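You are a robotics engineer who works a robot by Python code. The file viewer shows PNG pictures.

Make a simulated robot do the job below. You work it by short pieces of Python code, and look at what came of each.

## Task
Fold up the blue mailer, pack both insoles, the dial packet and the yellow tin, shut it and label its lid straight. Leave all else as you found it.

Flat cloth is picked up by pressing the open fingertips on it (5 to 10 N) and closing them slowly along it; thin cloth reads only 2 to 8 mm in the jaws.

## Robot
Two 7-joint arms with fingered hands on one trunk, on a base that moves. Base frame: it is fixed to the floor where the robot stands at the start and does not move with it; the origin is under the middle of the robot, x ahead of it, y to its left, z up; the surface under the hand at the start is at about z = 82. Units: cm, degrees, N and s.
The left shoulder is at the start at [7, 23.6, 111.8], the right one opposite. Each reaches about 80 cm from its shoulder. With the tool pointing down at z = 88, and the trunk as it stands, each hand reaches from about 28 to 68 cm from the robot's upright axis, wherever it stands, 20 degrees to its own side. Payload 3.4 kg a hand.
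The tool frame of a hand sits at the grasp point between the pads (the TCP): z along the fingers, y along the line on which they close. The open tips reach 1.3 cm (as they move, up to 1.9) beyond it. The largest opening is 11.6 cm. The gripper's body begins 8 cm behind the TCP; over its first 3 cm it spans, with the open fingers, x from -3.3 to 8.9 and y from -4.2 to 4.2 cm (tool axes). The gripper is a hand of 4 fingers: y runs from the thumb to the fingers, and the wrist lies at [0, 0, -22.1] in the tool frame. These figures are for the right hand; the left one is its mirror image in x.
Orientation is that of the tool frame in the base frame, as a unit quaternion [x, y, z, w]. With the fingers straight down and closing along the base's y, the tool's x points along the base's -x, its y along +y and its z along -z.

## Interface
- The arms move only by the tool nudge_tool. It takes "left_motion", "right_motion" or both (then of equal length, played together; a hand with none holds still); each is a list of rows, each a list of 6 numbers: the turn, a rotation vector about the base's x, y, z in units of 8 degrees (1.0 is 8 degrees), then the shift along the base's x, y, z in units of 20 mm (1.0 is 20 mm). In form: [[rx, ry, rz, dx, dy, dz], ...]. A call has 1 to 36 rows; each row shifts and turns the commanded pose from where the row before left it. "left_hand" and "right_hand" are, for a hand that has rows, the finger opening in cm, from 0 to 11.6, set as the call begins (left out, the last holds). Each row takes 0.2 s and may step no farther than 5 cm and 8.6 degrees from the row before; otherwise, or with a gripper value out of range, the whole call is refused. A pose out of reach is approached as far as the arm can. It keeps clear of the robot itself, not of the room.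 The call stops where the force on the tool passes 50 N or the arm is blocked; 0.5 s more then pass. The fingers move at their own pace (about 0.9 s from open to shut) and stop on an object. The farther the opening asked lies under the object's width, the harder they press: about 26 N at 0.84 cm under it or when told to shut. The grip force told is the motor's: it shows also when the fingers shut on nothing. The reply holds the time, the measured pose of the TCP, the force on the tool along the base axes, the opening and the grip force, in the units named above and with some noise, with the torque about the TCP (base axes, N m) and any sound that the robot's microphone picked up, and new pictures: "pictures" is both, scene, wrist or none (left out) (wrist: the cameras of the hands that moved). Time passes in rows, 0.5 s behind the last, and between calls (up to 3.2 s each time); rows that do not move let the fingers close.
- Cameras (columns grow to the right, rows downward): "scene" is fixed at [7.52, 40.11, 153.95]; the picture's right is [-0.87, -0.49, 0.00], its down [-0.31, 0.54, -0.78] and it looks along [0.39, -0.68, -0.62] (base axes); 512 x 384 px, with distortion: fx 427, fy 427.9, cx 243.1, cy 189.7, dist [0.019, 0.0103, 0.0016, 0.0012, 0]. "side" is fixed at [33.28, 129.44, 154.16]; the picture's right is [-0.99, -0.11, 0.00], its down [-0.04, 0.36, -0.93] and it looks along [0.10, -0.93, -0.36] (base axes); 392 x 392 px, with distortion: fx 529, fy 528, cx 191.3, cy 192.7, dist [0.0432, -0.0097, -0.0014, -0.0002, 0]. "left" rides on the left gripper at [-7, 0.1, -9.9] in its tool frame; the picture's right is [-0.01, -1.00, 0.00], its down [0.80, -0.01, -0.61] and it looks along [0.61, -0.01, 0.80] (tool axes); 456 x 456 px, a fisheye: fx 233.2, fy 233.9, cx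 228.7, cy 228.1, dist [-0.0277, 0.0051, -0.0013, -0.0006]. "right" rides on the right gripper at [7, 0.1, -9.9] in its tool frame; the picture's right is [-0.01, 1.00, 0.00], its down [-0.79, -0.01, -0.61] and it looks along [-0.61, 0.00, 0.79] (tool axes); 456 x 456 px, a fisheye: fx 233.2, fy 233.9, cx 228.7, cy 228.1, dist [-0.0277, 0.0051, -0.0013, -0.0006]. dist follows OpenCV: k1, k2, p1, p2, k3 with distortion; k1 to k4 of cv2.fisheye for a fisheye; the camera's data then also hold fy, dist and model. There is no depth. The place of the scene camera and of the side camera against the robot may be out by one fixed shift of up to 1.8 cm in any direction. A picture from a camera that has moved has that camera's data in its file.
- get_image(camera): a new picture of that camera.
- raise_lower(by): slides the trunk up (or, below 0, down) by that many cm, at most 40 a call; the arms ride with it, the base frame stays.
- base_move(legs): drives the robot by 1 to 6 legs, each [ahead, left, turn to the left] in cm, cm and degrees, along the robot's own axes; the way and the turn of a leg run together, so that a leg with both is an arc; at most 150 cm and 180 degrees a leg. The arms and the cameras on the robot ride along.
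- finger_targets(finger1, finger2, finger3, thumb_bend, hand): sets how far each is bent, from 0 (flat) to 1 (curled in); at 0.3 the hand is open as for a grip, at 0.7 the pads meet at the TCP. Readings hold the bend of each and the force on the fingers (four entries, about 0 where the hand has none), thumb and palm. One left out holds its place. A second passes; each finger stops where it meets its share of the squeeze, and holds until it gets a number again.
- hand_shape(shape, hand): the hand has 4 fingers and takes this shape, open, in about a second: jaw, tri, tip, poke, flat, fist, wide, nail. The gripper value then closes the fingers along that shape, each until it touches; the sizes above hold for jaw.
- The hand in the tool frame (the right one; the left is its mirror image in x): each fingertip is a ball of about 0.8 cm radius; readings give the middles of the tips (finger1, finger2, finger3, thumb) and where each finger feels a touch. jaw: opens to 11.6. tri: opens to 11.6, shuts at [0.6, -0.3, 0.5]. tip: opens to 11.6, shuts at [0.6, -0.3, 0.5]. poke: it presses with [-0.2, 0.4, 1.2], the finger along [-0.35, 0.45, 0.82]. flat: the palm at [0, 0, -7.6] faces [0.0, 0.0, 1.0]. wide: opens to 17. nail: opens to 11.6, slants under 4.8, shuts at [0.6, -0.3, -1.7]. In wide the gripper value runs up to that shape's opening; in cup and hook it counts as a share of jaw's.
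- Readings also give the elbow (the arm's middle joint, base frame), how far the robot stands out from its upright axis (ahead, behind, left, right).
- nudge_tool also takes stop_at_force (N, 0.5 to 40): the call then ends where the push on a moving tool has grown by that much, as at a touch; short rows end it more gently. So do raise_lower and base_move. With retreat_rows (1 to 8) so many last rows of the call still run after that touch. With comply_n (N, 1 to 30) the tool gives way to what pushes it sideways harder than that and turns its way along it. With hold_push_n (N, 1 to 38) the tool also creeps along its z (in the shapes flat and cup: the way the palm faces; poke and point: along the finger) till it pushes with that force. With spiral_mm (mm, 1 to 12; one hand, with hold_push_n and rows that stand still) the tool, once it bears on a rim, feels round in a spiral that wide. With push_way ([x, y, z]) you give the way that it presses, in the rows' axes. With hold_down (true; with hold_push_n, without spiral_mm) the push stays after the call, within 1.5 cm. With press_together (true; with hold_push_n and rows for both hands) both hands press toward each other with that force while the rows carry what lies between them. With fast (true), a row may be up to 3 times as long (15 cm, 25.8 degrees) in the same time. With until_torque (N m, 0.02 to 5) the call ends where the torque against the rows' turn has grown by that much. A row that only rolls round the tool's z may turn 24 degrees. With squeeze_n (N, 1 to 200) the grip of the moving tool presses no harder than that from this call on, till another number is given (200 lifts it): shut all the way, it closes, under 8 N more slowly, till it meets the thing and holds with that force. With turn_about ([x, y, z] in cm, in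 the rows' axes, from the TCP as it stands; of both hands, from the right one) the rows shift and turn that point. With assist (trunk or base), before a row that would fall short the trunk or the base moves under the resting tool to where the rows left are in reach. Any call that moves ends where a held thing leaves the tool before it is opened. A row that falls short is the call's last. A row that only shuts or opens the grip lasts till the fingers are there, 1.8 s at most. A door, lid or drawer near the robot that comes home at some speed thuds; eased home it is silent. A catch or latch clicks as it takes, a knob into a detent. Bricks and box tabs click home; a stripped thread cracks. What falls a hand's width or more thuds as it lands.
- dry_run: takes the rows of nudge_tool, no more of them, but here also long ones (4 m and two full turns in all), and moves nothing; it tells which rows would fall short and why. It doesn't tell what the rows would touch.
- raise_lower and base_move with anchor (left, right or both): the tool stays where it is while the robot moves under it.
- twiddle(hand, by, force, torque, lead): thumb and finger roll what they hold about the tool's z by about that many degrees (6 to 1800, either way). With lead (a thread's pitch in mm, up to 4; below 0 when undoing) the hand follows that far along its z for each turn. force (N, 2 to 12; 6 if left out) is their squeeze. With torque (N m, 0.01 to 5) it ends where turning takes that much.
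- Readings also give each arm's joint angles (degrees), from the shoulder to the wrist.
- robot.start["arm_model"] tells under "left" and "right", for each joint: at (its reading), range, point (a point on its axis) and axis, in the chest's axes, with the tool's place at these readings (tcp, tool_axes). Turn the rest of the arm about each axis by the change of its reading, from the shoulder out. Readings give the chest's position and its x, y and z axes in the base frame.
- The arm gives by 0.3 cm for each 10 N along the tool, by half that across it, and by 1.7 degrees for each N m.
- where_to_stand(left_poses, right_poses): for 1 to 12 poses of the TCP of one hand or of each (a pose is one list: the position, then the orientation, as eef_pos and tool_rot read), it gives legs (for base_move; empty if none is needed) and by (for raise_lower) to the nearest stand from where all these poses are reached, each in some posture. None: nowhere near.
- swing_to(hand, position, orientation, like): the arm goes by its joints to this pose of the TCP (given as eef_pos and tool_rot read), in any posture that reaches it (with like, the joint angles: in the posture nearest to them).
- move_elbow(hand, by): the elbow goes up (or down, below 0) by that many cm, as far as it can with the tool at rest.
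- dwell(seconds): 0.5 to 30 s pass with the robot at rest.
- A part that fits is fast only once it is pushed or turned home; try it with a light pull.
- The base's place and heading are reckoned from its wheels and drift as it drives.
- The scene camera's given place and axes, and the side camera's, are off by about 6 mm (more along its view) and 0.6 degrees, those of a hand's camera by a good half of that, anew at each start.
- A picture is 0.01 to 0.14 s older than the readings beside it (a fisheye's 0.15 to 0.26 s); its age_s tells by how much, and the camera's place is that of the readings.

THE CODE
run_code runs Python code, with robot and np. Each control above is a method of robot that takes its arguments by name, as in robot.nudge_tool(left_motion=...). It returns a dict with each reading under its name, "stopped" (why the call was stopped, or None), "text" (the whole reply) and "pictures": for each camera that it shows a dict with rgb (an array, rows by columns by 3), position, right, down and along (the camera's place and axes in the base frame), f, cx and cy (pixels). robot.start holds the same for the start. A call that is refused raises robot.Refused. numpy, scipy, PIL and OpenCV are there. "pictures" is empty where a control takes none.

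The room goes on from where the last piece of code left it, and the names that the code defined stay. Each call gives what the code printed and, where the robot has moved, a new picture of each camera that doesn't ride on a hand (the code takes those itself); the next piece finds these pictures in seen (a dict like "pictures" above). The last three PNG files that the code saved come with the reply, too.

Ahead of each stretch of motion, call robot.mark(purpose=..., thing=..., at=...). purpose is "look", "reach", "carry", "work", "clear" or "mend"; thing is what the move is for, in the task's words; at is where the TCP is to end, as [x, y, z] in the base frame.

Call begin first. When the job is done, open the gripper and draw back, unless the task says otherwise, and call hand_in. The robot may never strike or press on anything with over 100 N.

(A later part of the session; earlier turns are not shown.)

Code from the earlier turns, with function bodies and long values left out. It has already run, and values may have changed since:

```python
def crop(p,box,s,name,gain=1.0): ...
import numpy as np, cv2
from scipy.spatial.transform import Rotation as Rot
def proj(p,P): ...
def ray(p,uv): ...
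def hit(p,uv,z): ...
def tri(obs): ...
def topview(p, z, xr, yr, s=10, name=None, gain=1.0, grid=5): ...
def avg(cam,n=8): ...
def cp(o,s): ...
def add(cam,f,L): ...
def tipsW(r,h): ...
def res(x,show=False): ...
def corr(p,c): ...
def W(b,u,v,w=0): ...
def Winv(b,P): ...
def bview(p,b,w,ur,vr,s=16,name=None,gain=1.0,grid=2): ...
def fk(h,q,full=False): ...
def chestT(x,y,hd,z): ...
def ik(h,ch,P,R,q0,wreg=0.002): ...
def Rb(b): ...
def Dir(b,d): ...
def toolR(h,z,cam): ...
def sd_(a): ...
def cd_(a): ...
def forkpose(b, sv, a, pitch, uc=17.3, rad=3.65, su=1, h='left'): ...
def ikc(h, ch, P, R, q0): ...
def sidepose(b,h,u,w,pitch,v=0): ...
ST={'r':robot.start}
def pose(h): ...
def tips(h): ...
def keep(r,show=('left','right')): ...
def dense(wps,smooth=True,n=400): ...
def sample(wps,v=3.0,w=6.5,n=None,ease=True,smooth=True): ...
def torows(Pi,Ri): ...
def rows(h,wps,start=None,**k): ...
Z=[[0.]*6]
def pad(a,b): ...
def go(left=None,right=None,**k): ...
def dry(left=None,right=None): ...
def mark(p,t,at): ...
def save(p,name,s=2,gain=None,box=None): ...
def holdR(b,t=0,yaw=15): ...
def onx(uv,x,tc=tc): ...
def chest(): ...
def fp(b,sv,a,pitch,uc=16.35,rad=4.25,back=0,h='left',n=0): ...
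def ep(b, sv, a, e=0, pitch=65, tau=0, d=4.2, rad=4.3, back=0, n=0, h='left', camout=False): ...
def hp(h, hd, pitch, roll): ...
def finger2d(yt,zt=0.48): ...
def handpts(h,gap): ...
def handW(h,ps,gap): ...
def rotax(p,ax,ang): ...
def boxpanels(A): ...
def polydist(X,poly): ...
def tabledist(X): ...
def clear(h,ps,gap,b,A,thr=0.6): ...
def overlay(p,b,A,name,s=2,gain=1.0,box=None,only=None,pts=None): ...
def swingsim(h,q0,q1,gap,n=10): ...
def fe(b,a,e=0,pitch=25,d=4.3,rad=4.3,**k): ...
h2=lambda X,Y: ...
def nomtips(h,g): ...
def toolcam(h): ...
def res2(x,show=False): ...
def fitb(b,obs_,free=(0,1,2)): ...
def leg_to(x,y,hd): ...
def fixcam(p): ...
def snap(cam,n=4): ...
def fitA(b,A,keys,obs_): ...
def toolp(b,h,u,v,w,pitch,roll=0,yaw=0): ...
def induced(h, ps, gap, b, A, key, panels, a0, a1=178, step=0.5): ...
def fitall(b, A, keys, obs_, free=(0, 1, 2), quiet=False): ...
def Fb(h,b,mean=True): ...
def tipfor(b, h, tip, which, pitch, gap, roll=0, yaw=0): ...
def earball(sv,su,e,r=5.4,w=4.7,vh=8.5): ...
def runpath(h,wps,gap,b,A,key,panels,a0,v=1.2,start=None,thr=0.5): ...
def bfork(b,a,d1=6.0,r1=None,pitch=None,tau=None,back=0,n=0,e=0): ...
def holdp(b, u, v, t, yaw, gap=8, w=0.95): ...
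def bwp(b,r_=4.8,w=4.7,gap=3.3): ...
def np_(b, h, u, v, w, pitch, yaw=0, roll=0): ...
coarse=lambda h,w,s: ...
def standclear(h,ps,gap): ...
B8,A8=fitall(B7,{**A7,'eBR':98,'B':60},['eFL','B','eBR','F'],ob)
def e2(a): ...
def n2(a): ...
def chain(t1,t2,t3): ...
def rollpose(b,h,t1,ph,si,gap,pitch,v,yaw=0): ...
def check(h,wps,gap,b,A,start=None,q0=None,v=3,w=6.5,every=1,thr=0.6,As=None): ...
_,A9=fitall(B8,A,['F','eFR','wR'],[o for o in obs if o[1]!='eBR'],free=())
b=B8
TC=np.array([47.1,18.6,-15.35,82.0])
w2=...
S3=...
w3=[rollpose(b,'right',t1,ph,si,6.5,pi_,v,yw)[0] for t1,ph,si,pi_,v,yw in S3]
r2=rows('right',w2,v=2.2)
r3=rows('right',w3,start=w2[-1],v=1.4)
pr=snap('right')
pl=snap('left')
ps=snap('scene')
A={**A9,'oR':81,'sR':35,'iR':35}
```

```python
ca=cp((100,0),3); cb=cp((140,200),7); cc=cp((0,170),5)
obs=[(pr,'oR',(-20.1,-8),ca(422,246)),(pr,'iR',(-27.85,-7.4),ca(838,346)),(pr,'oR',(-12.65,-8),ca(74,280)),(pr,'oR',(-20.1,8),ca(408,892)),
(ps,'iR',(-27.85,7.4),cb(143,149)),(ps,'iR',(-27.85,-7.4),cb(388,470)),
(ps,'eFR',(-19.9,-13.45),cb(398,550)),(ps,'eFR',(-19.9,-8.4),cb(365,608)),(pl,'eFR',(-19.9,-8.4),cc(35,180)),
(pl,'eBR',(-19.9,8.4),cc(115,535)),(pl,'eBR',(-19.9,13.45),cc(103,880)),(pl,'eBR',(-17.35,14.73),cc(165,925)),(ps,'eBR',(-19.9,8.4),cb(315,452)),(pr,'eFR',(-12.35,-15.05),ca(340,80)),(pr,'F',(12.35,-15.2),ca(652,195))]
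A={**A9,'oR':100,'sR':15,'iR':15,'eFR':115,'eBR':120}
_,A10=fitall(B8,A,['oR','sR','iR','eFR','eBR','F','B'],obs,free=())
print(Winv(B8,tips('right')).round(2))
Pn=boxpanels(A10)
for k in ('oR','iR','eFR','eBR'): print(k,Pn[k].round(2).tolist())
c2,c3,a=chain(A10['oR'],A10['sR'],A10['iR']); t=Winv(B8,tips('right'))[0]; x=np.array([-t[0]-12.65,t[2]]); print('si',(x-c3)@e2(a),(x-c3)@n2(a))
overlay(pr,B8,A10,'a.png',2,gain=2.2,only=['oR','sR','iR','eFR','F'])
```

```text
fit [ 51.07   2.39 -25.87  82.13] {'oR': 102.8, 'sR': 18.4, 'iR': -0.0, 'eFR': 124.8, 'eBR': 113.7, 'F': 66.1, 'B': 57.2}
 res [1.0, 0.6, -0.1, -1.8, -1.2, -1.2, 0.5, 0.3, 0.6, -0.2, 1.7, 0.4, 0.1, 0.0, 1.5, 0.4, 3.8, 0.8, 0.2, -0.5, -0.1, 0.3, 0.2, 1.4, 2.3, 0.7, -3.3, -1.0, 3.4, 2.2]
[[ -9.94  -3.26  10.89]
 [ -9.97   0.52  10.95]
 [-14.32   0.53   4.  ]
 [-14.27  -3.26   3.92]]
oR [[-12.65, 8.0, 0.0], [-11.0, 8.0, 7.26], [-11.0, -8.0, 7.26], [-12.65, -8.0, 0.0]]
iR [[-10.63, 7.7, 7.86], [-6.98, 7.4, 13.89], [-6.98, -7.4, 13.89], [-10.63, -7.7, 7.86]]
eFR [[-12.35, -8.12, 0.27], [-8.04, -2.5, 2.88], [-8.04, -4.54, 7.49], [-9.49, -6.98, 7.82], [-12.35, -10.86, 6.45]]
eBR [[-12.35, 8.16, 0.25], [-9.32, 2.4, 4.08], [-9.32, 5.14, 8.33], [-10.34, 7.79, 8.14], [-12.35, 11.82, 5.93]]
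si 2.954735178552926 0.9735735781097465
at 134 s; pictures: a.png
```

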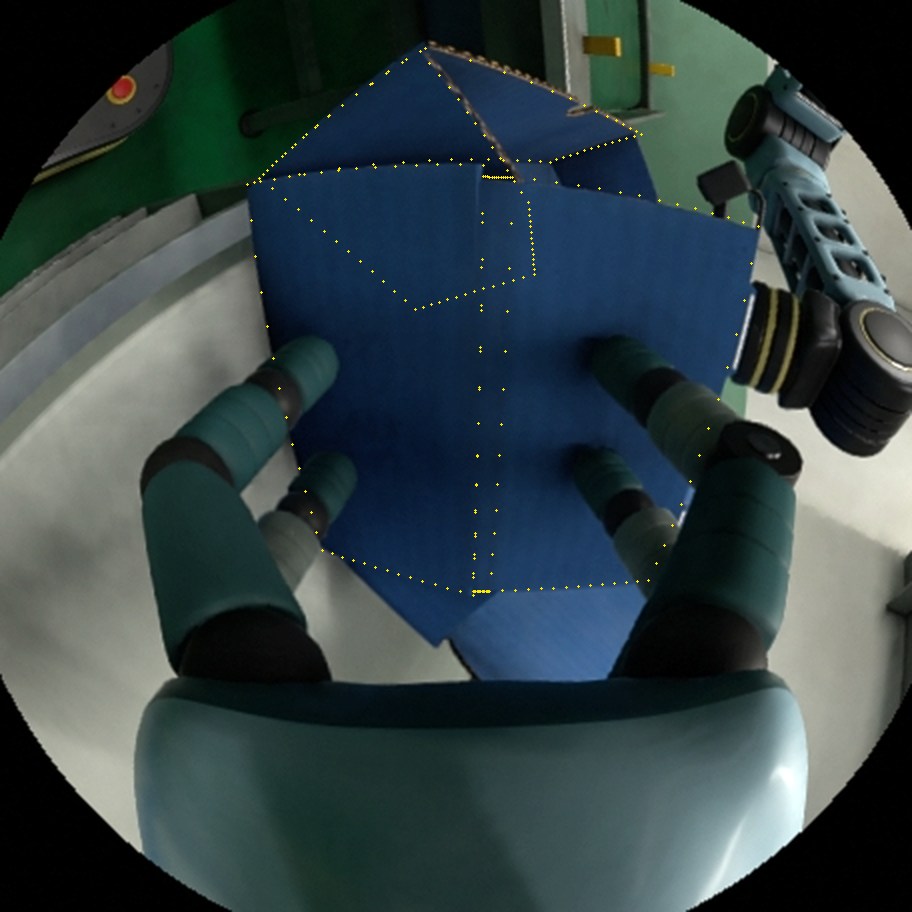

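```python
src='''
def uppose(b,h,up,gap,pitch,v,yaw=0):
    su=1 if h=='left' else -1
    ax=np.array([sd_(pitch),-cd_(pitch)]); mid=np.array(up)+ax*(gap/2+0.8)
    return np_(b,h,su*(12.65+mid[0]),v,mid[1],pitch,yaw)
def touches(h,b):
    P,R=pose(h); T=Winv(b,tips(h)); out=[]
    for i,t in enumerate(ST['r'][h+'_touch']):
        if t is not None:
            X=Winv(b,P+R@np.array(t)); out.append((i,X.round(2).tolist(),(X-T[i]).round(2).tolist()))
    return out
'''
exec(src); open('lib.py','a').write(src)
wp=[uppose(b,'right',(-2.75,13.5),8.5,27,-0.7),uppose(b,'right',(-2.44,15.5),8.5,22,0)]
rr_=rows('right',wp,v=1.0,w=4); print(len(rr_))
mark('work','blue mailer right side wall',wp[-1][0])
r=go(right=rr_+Z*2,right_hand=8.5)
print(touches('right',b),Winv(b,tips('right')).round(2),Fb('right',b))
pr=snap('right'); pl=snap('left'); ps=snap('scene')
A={**A10,'oR':95,'sR':6.5,'iR':6.5,'eFR':100,'eBR':100}
overlay(pr,B8,A,'a.png',2,gain=2.2,only=['oR','sR','iR','eFR','F']); overlay(pl,B8,A,'b.png',2); overlay(ps,B8,A,'c.png',6,gain=1.5,box=(130,170,280,320))
```

```text
5
t 135.8 stopped: None
  | right joints allow a turn about the tool's z of: [50.0, -300.0]
  | stops so far: 1
  left P [52.53, 7.14, 83.68] F [1.2, -0.1, 14.7] T [0.04, 0.13, -0.09] gap 4.01 grip 0.1 ff [4.2, 3.9, 0.1, 0.1, 6.7, 0.0] q [57.9, 35.7, -66.5, 113.9, 67.5, -103.0, -23.0]
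    left_mean force [1.71, 0.05, 14.46]
    left_touch [[-1.76, 3.1, 1.35], [1.93, 3.09, 1.45], None, [-2.12, -3.15, 1.45]]
  right P [45.56, -8.95, 93.15] F [0.0, -1.5, 0.1] T [0.02, -0.03, 0.01] gap 8.54 grip 0.1 ff [0.5, 0.0, 0.1, 0.0, 0.1, 0.0] q [11.7, 48.7, -18.6, 121.6, -74.9, 62.4, 125.7]
    right_mean force [-0.63, -0.45, 0.5]
    right_touch [[1.92, 4.59, 1.05], None, None, None]
[(0, [-9.9, -1.95, 14.86], [0.34, -0.01, -0.63])] [[-10.24  -1.94  15.49]
 [-10.21   1.91  15.73]
 [-14.     1.87   6.16]
 [-14.08  -1.91   6.05]] [-0.68 -0.37  0.5 ]
at 136 s; pictures: scene, side, a.png, b.png, c.png
```

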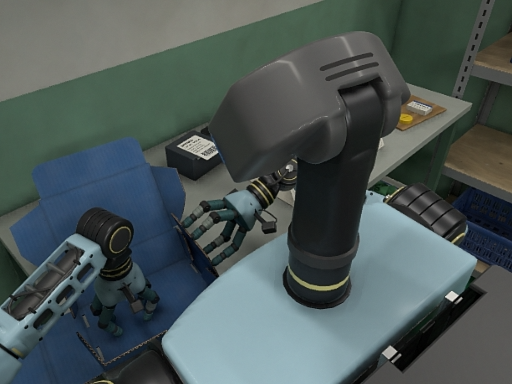

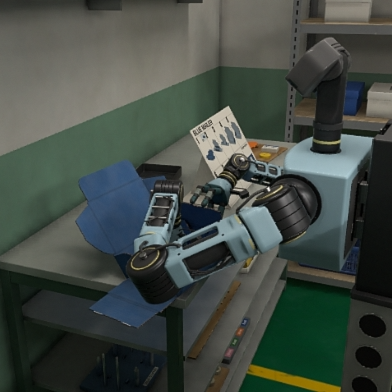

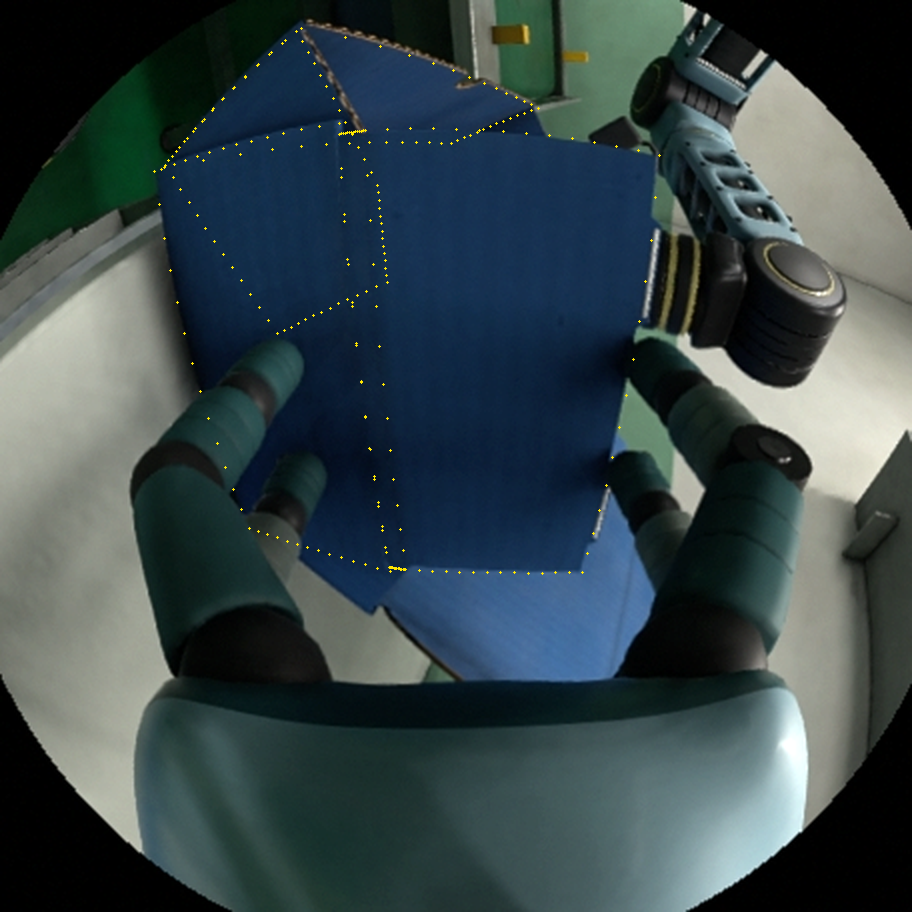

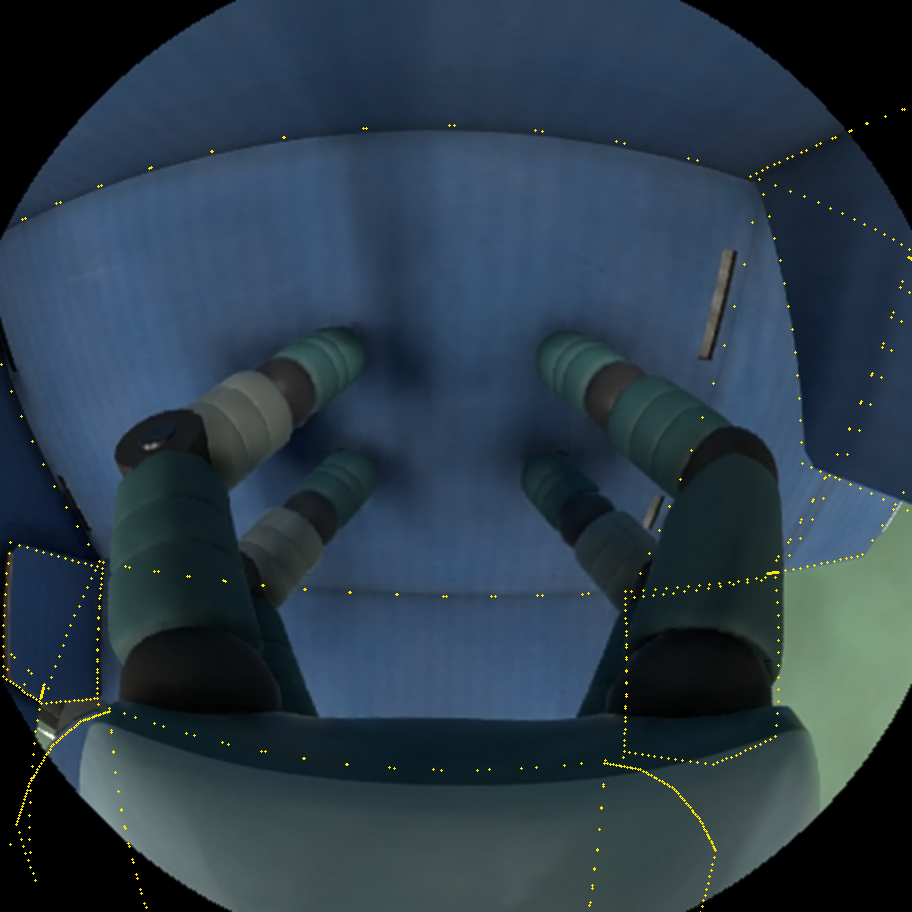

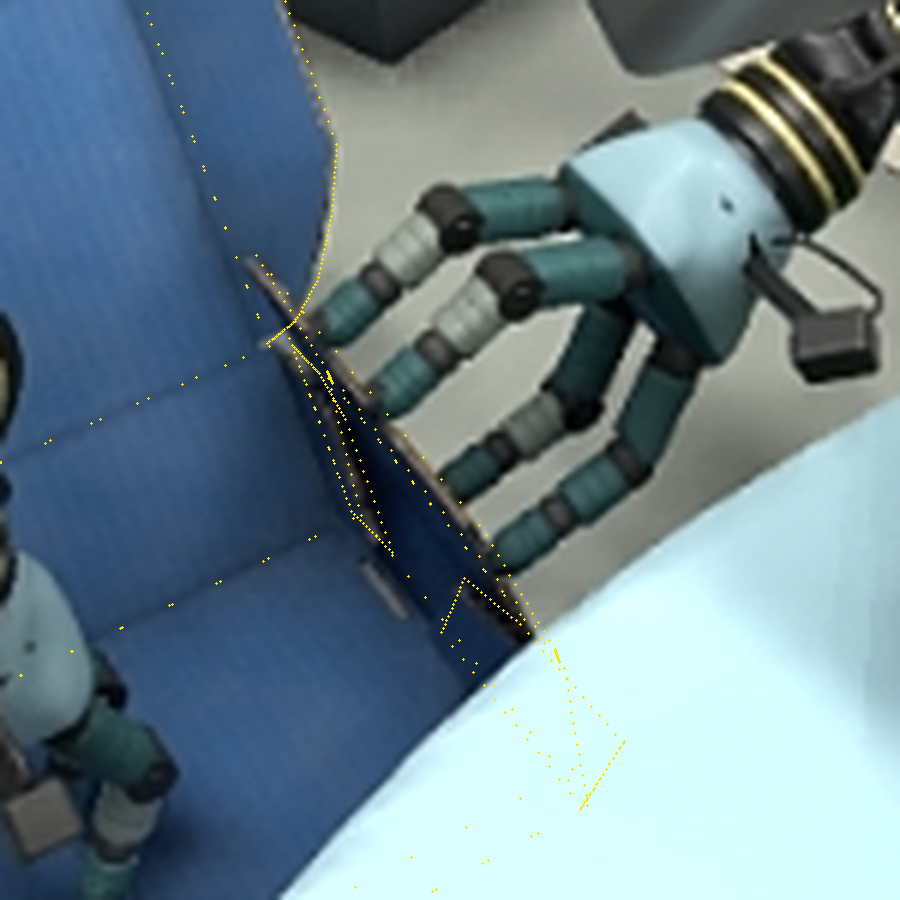

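```python
def edgepose(b,h,t1,p2,pitch,gap,v=0,off0=55,p0=22,rad=0.85):
    c2,c3,a=chain(t1,p2/2,p2/2); E=c3+7.05*e2(a); off=max(off0+pitch-p0,a-90); slip=max(0,np.radians(a-90-(off0+pitch-p0)))*0.8
    up=E-slip*e2(a)+rad*e2(off); lo=up+(gap+1.6)*np.array([sd_(pitch),-cd_(pitch)])
    print(t1,p2,'E',E.round(2),'up',up.round(2),'lo',lo.round(2),'clear outer %.2f'%(lo@n2(t1)-0.9))
    return uppose(b,h,up,gap,pitch,v)
wp=[edgepose(b,'right',t1,p2,pi_,8.5) for t1,p2,pi_ in [(90,28,26),(86,45,32),(84,62,40),(84,78,47)]]
rr_,q=check('right',wp,8.5,b,{**A10,'oR':84,'sR':39,'iR':39,'eFR':95,'eBR':98},v=0.8,w=3,every=3); print(len(rr_))
mark('work','blue mailer right side wall',wp[-1][0])
r=go(right=rr_+Z*2)
print(touches('right',b),Winv(b,tips('right')).round(2),Fb('right',b))
pr=snap('right'); pl=snap('left'); ps=snap('scene')
A={**A10,'oR':84,'sR':39,'iR':39,'eFR':100,'eBR':100}
overlay(pr,B8,A,'a.png',2,gain=2.2,only=['oR','sR','iR','eFR','F']); overlay(pl,B8,A,'b.png',2); overlay(ps,B8,A,'c.png',6,gain=1.5,box=(130,170,280,320))
```

```text
90 28 E [-3.48 14.35] up [-3.04 15.08] lo [1.39 6.  ] clear outer 0.49
86 45 E [-4.33 13.42] up [-3.97 14.19] lo [1.38 5.62] clear outer 0.09
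84 62 E [-5.36 11.99] up [-5.11 12.8 ] lo [1.38 5.06] clear outer -0.06
84 78 E [-6.31 10.17] up [-6.16 11.01] lo [1.23 4.12] clear outer -0.11
[-12.6  -0.   11. ] ['oR:tip -0.13', 'sR:tip 0.50'] oth 10.4 q [ 13.  48. -19. 120. -75.  63. 125.] e 0.0 0.0 elb [-51. -24.  12.]
[-12.    0.   10.5] ['oR:tip -0.14'] oth 9.1 q [ 19.  49. -24. 122. -82.  65. 133.] e 0.0 0.0 elb [-50. -22.  13.]
[-11.3  -0.    9.6] ['oR:tip -0.07'] oth 7.8 q [ 26.  48. -29. 123. -89.  70. 141.] e 0.0 0.0 elb [-50. -20.  13.]
[-10.6   0.    8.2] ['oR:tip -0.10', 'iR:tip 0.37'] oth 6.6 q [ 31.  44. -34. 122. -97.  76. 148.] e 0.0 0.0 elb [-48. -18.  13.]
[-10.5   0.    7.9] ['oR:tip -0.11', 'iR:tip -0.05'] oth 6.4 q [  30.   41.  -33.  122. -100.   80.  149.] e 0.0 0.0 elb [-47. -18.  12.]
10
t 138.8 stopped: None
  | right joints allow a turn about the tool's z of: [20.0, -320.0]
  | stops so far: 1
  left P [52.5, 7.09, 83.67] F [1.3, -2.2, 14.6] T [-0.12, 0.15, 0.05] gap 4.1 grip 0.0 ff [5.1, 4.3, 0.0, 0.1, 4.4, 0.0] q [57.8, 35.7, -66.5, 114.0, 67.3, -102.8, -23.0]
    left_mean force [0.96, -1.38, 13.8]
    left_touch [[-1.88, 3.16, 1.35], [1.77, 3.01, 1.41], None, [-1.9, -3.08, 1.4]]
  right P [46.51, -7.08, 90.12] F [-1.0, -0.3, 2.3] T [0.1, -0.05, 0.01] gap 8.47 grip 0.0 ff [1.3, 0.9, 0.1, 0.0, 0.0, 0.0] q [32.7, 45.4, -36.9, 123.4, -97.3, 75.1, 149.8]
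    right_mean force [-0.56, -0.26, 2.6]
    right_touch [[1.91, 4.71, 1.22], [-1.97, 4.73, 1.2], None, None]
[(0, [-6.24, -1.85, 10.34], [0.35, -0.0, -0.72]), (1, [-6.26, 2.03, 10.36], [0.45, 0.02, -0.45])] [[ -6.58  -1.85  11.06]
 [ -6.71   2.01  10.81]
 [-13.8    1.86   4.13]
 [-13.89  -1.92   4.08]] [-0.48 -0.39  2.6 ]
at 139 s; pictures: scene, side, a.png, b.png, c.png
```

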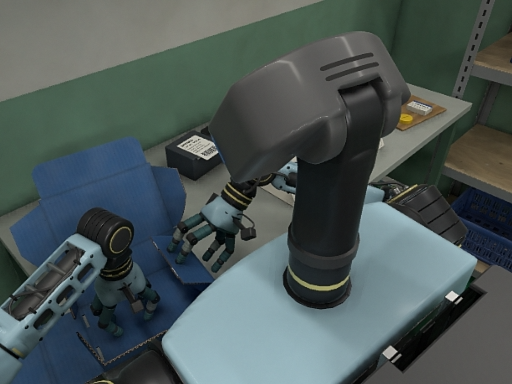

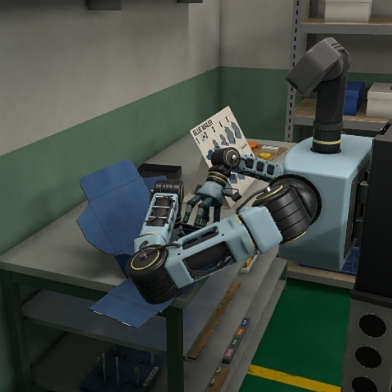

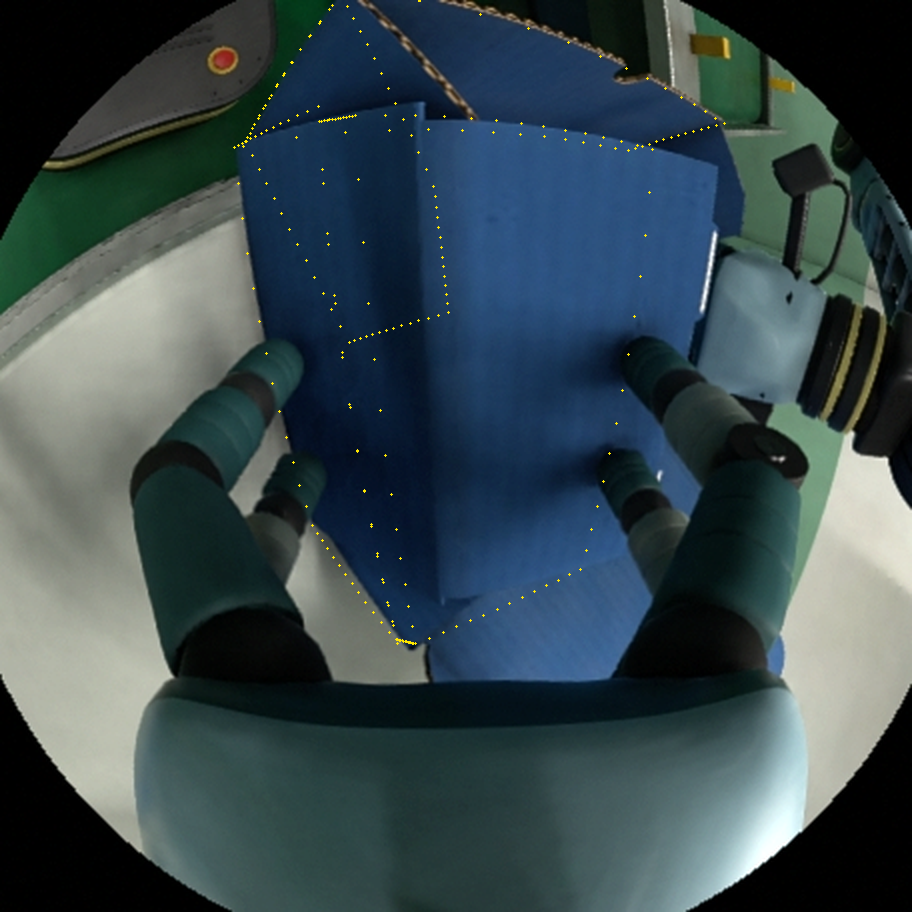

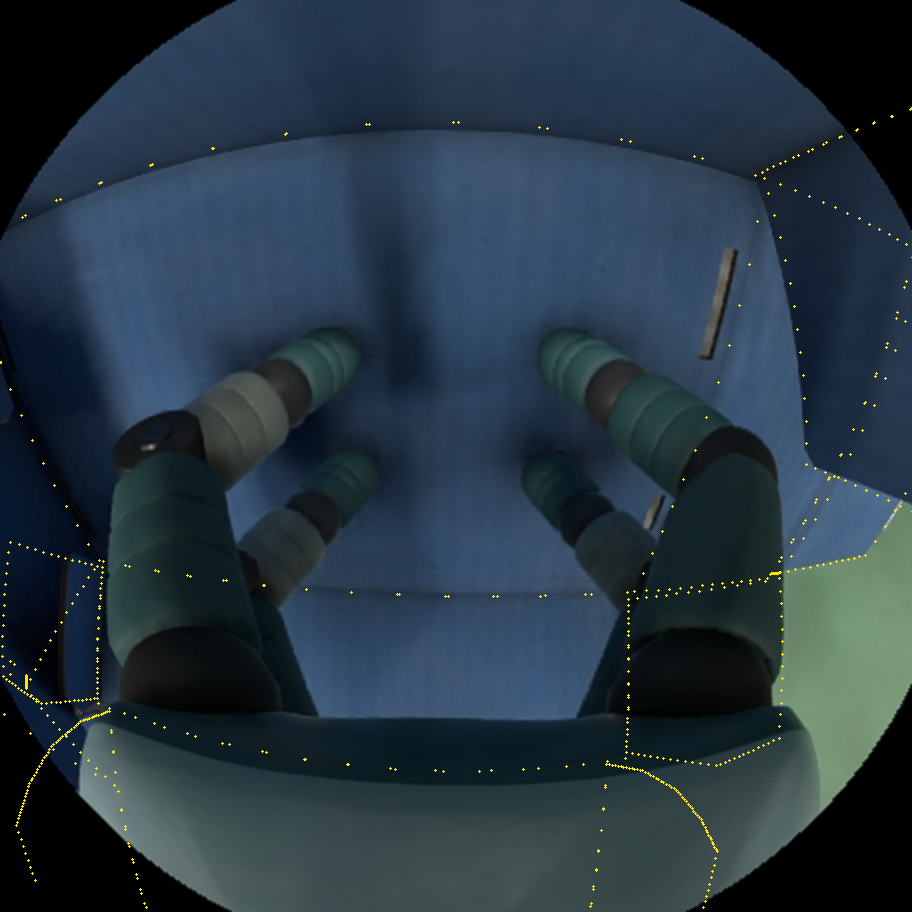

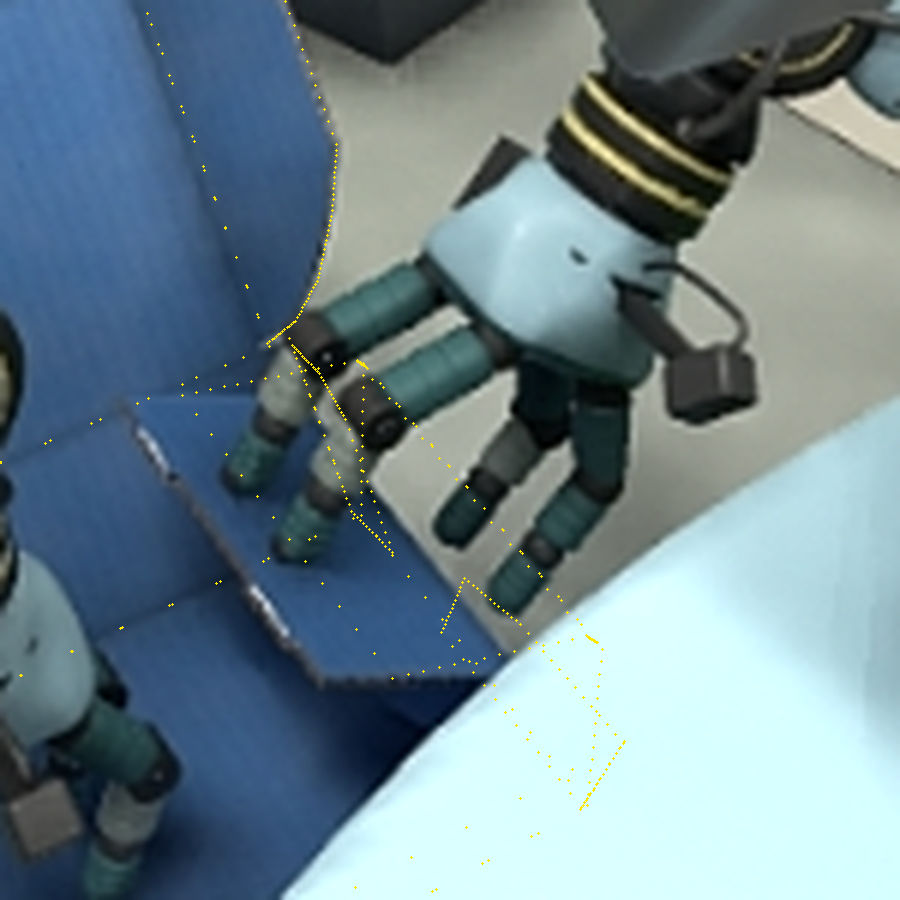

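```python
save(pr,'a.png',3,gain=2.0,box=(100,0,410,340)); save(ps,'b.png',8,gain=2.2,box=(135,210,245,320)); save(pl,'c.png',5,gain=2.6,box=(0,150,100,400))
```

```text
at 139 s; pictures: a.png, b.png, c.png
```

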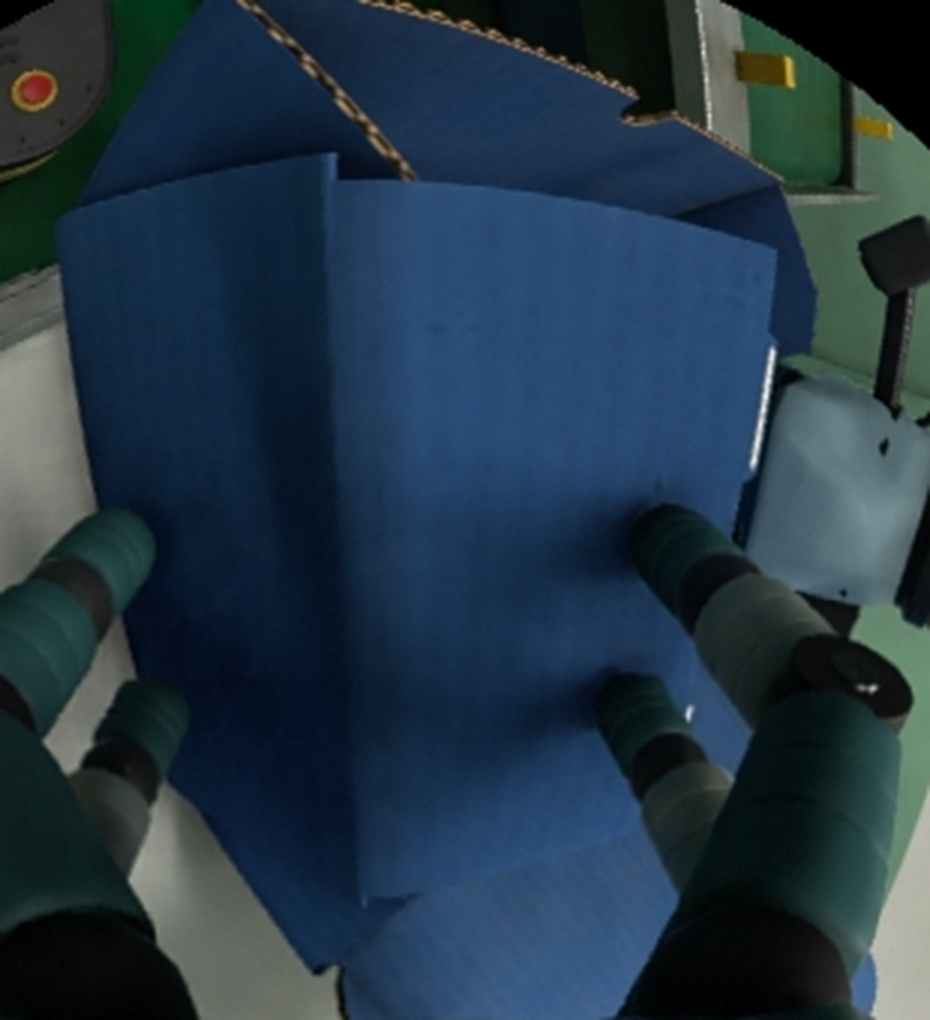

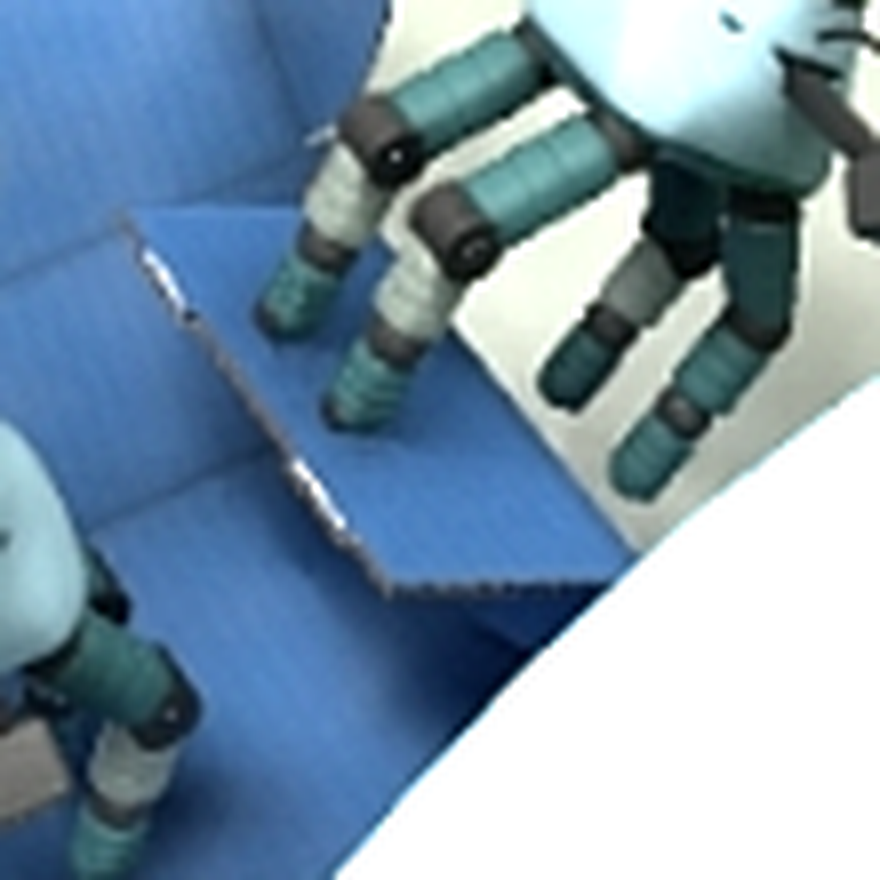

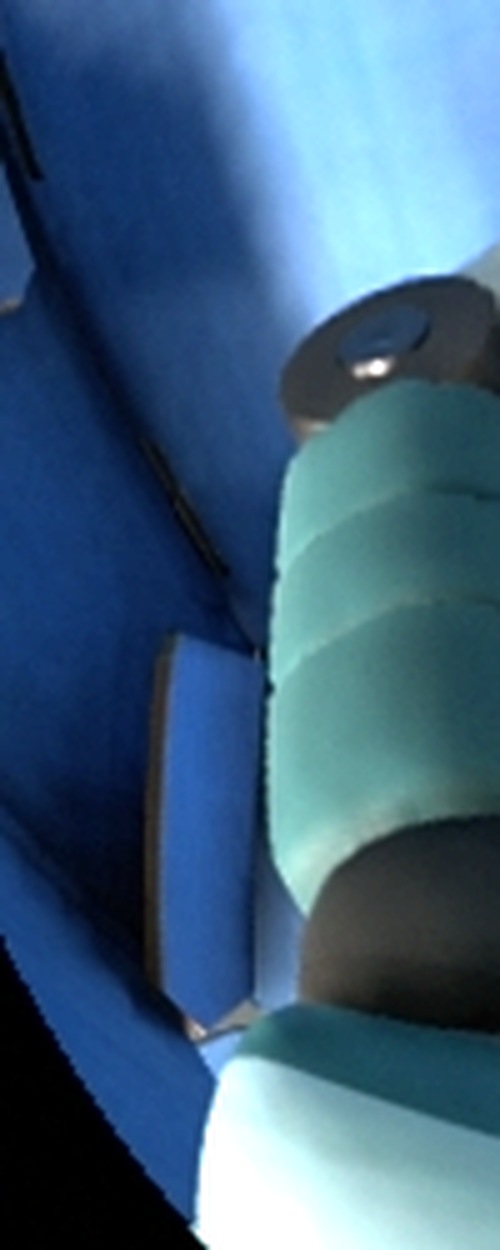

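```python
ca=cp((100,0),3); cb=cp((135,210),8); cc=cp((0,150),5)
obs=[(pr,'oR',(-20.1,-8),ca(335,153)),(pr,'iR',(-27.85,-7.4),ca(777,252)),(pr,'oR',(-12.65,-8),ca(56,222)),(pr,'oR',(-20.1,8),ca(364,906)),
(ps,'iR',(-27.85,7.4),cb(118,212)),(ps,'iR',(-27.85,-7.4),cb(388,590)),(pl,'eFR',(-19.9,-8.4),cc(25,298)),
(pl,'eBR',(-19.9,8.4),cc(168,635)),(pl,'eBR',(-19.9,13.45),cc(153,985)),(pl,'eBR',(-17.35,14.73),cc(195,1035)),(pr,'F',(12.35,-15.2),ca(785,182)),(ps,'wR',(-11.5,15.4),cb(310,140))]
A={**A10,'oR':100,'sR':25,'iR':25,'eFR':125,'eBR':125}
_,A11=fitall(B8,A,['oR','sR','iR','eFR','eBR','F','B'],obs,free=())
Pn=boxpanels(A11)
for k in ('oR','iR','eFR','eBR'): print(k,Pn[k].round(2).tolist())
c2,c3,a=chain(A11['oR'],A11['sR'],A11['iR']); t=Winv(B8,tips('right'))[:2].mean(0); x=np.array([-t[0]-12.65,t[2]]); print('si',(x-c3)@e2(a),(x-c3)@n2(a))
overlay(pr,B8,A11,'a.png',2,gain=2.0,only=['oR','sR','iR','eFR','F']);overlay(pl,B8,A11,'c.png',5,gain=2.6,box=(0,150,100,400),only=['oR','sR','iR','eFR','eBR']);overlay(ps,B8,A11,'b.png',8,gain=2.2,box=(135,210,245,320),only=['oR','sR','iR','eFR','eBR'])
```

```text
fit [ 51.07   2.39 -25.87  82.13] {'oR': 103.2, 'sR': 45.6, 'iR': -0.0, 'eFR': 122.1, 'eBR': 121.8, 'F': 64.3, 'B': 58.1}
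 res [-0.0, 2.0, -0.2, -1.6, -1.3, -0.1, 1.3, -0.2, 0.7, -0.6, 1.6, 0.2, 0.4, 0.2, 0.4, 0.3, -0.2, 0.5, -0.8, -0.1, -0.1, -0.4, 1.2, 0.1]
oR [[-12.65, 8.0, 0.0], [-10.95, 8.0, 7.25], [-10.95, -8.0, 7.25], [-12.65, -8.0, 0.0]]
iR [[-10.35, 7.7, 7.62], [-4.33, 7.4, 11.27], [-4.33, -7.4, 11.27], [-10.35, -7.7, 7.62]]
eFR [[-12.35, -8.13, 0.27], [-8.34, -2.41, 3.13], [-8.34, -4.6, 7.68], [-9.69, -7.1, 7.9], [-12.35, -11.06, 6.35]]
eBR [[-12.35, 8.16, 0.25], [-8.37, 2.77, 3.73], [-8.37, 5.44, 8.02], [-9.72, 7.95, 7.96], [-12.35, 11.73, 5.98]]
si 4.888827023013743 0.913036191195943
at 139 s; pictures: a.png, c.png, b.png
```

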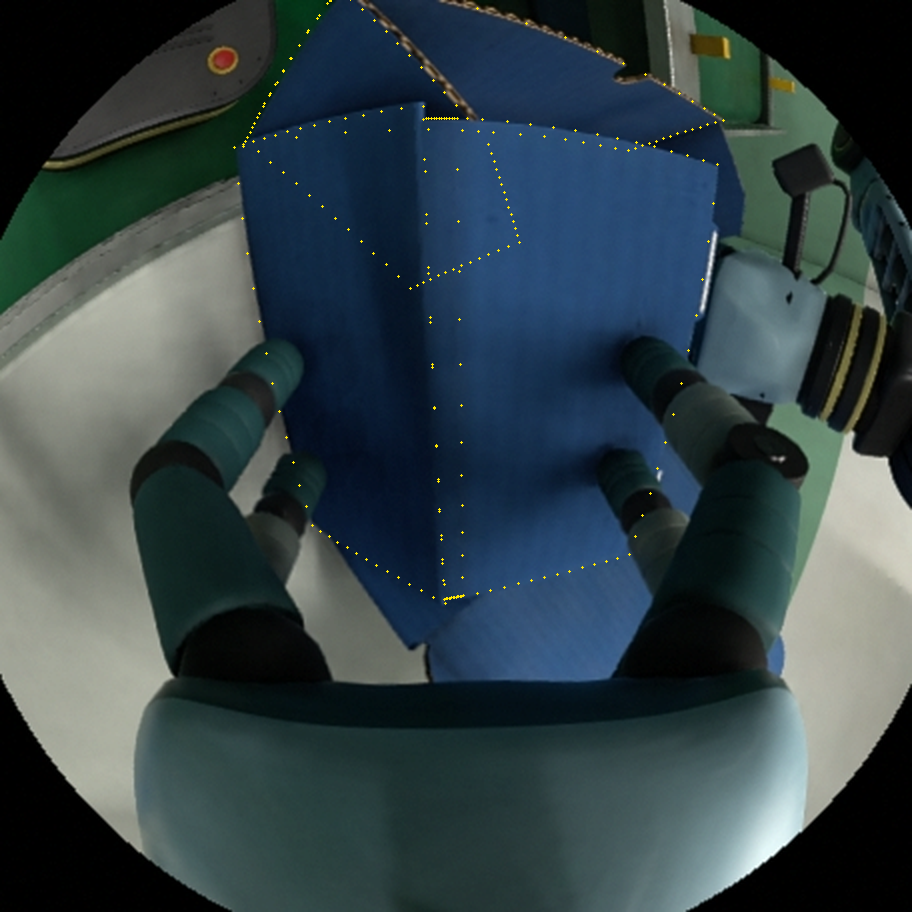

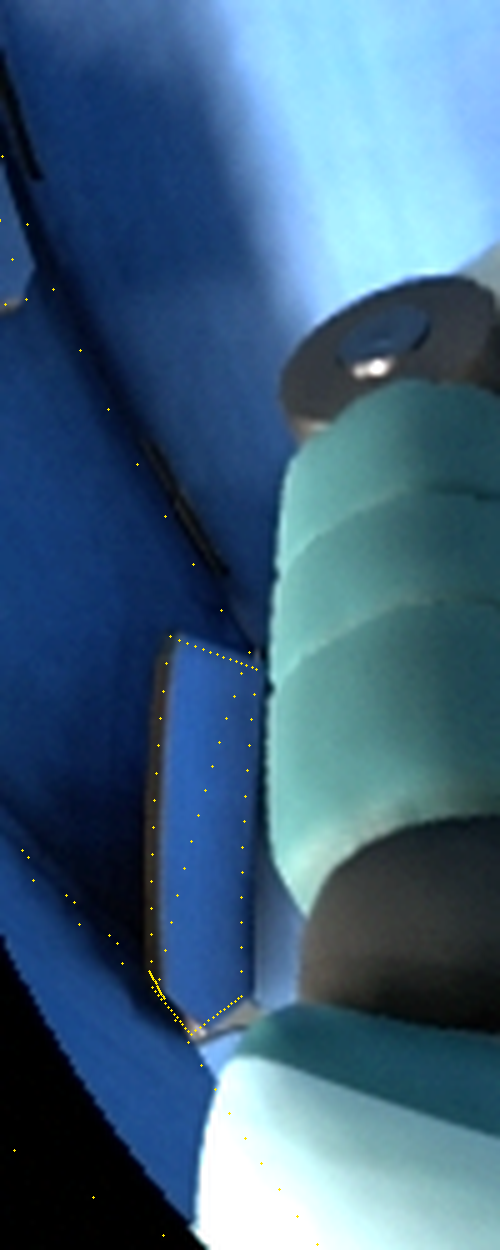

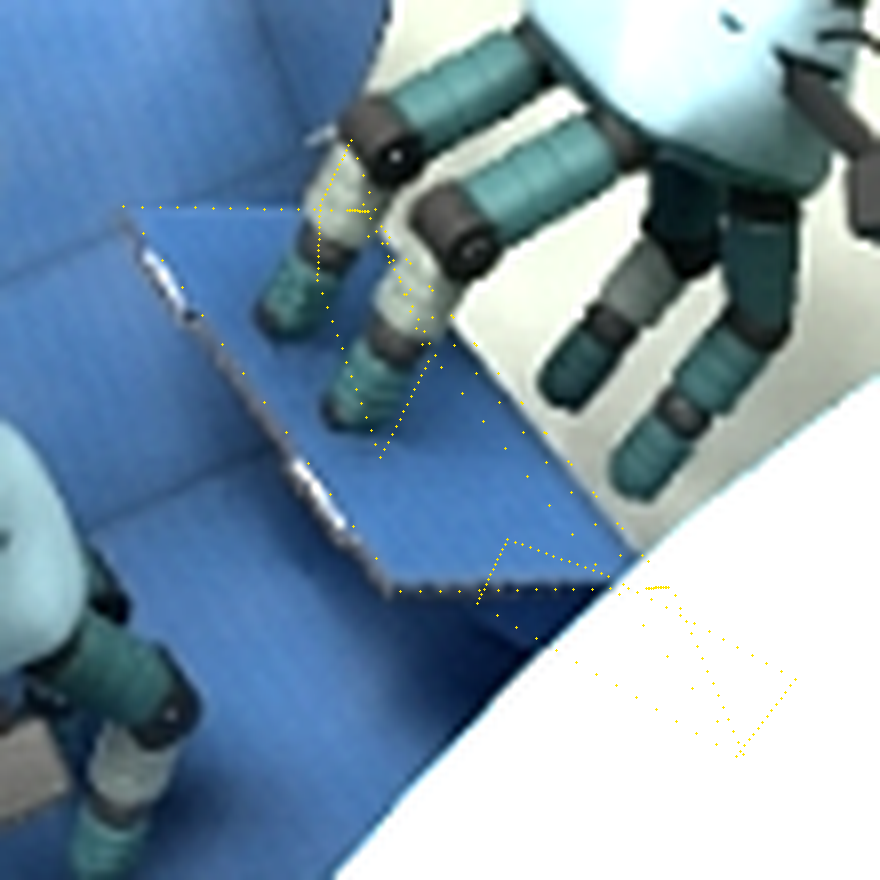

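```python
src='''
def tp(b,h,u,v,w,tilt=0,yaw=0,lean=0):
    # upright hand, camera to the front; tilt>0: wrist toward the front; lean>0: wrist toward +u; (u,v,w) is the middle between the tips
    z=np.array([0,sd_(tilt),-cd_(tilt)]); c=np.array([0,-cd_(tilt),-sd_(tilt)])
    Rl=Rot.from_rotvec([0,np.radians(lean),0]).as_matrix(); Rz=Rot.from_rotvec([0,0,np.radians(yaw)]).as_matrix(); z=Rz@Rl@z; c=Rz@Rl@c
    return W(b,*(np.array([u,v,w])-0.48*z)),toolR(h,Dir(b,z),Dir(b,c))
def tipsb(h,ps,gap,b):
    s=1 if h=='right' else -1; y=gap/2+0.8
    return Winv(b,ps[0]+np.array([[1.9*s,y,.48],[-1.9*s,y,.48],[-1.9*s,-y,.48],[1.9*s,-y,.48]])@ps[1].T)
'''
exec(src); open('lib.py','a').write(src)
A11['sR']=A11['iR']=22.8
def blp(lam,d=3.0,h=1.5,u=12.35):
    v=8-d*cd_(lam)+h*sd_(lam); w=d*sd_(lam)+h*cd_(lam); tau=13.4-(lam-9)
    return tp(b,'left',u,v-1.9*cd_(tau),w-1.9*sd_(tau),tau)
wl1=[tp(b,'left',6.6,0.1,4.6,-1),tp(b,'left',9.6,0.3,6.7,-3),tp(b,'left',13.2,1.0,6.6,-6),tp(b,'left',13.2,3.2,4.6,-9),blp(32,u=12.6)]
rl1,ql=check('left',wl1,5.8,b,A11,v=2.0)
print(tipsb('left',wl1[-1],0.2,b).round(2))
for lam in (32,26,20,14,9):
    ps_=blp(lam); ql,ep,er,el=ikc('left',chest(),*ps_,ql); print(lam,clear('left',ps_,0.2,b,{**A11,'B':90-lam,'eBL':90}),clear('left',ps_,0.2,b,{**A11,'B':90-lam,'eBL':90,'F':90}),ql.round(0),Winv(TC,el).round(0))
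print(Winv(TC,np.array(ST['r']['left_elbow'])))
dry(left=rl1)
```

```text
[ 4.9 -0.8  1.5] ['base:tip 0.14', 'table:tip 0.32'] oth 6.3 q [ 73.  39. -82. 113.  77. -92. -20.] e 0.0 0.0 elb [ 32. -14.  23.]
[ 5.1 -0.5  2.4] [] oth 6.0 q [ 77.  39. -85. 112.  80. -90. -21.] e 0.0 0.0 elb [ 32. -14.  25.]
[ 5.9 -0.1  4. ] [] oth 5.8 q [ 81.  40. -87. 112.  84. -90. -22.] e 0.0 0.0 elb [ 33. -14.  26.]
[6.9 0.2 5.5] [] oth 6.3 q [ 85.  42. -89. 112.  87. -90. -24.] e 0.0 0.0 elb [ 33. -14.  28.]
[8.3 0.3 6.7] [] oth 7.5 q [ 89.  44. -90. 111.  91. -90. -27.] e 0.0 0.0 elb [ 34. -15.  29.]
[10.1  0.4  7.2] ['eFL:tip 0.57'] oth 9.3 q [ 91.  46. -92. 111.  93. -90. -30.] e 0.0 0.0 elb [ 35. -16.  30.]
[11.9  0.5  7.1] ['eBL:tip 0.47'] oth 11.1 q [ 93.  49. -94. 110.  95. -90. -33.] e 0.0 0.0 elb [ 36. -17.  30.]
[13.3  1.4  6.9] [] oth 12.6 q [ 94.  48. -96. 106.  97. -90. -37.] e 0.0 0.0 elb [ 36. -17.  31.]
[13.3  2.7  5.7] [] oth 12.6 q [ 93.  45. -97. 100.  97. -90. -40.] e 0.0 0.0 elb [ 35. -16.  30.]
[12.9  3.9  4.3] [] oth 12.4 q [ 91.  42. -98.  95.  97. -89. -42.] e 0.0 0.0 elb [ 34. -15.  30.]
[12.6  4.5  3.7] [] oth 12.3 q [ 90.  41. -98.  93.  97. -89. -42.] e 0.0 0.0 elb [ 33. -14.  29.]
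[[11.7   2.5   3.5 ]
 [11.7   6.25  2.86]
 [13.5   6.25  2.86]
 [13.5   2.5   3.5 ]]
32 ['eBL:tip -0.00'] ['eBL:tip -0.00'] [ 90.  40. -98.  93.  97. -89. -42.] [20.  0. 30.]
26 ['eBL:tip -0.00'] ['eBL:tip -0.00'] [ 90.  44. -98. 101.  92. -84. -38.] [22. -1. 30.]
20 ['eBL:tip 0.00'] ['eBL:tip 0.00'] [ 90.  48. -99. 108.  86. -80. -34.] [23. -2. 30.]
14 ['eBL:tip -0.00'] ['eBL:tip -0.00'] [  90.   51. -100.  114.   79.  -77.  -29.] [25. -2. 29.]
9 ['base:tip 0.17', 'eBL:tip -0.00', 'oL:tip 0.17', 'table:tip 0.35'] ['base:tip 0.17', 'eBL:tip -0.00', 'oL:tip 0.17', 'table:tip 0.35'] [  89.   53. -101.  119.   72.  -74.  -25.] [25. -3. 29.]
[18.95279366 -1.33469569 17.9       ]
dry [10] every row is in reach
left fingertips at the last pose, as now bent (base frame): [[57.5, 10.1, 85.0], [60.9, 8.6, 84.3], [63.4, 13.6, 84.5], [60.0, 15.3, 85.0]]
at 139 s; pictures: scene, side
```

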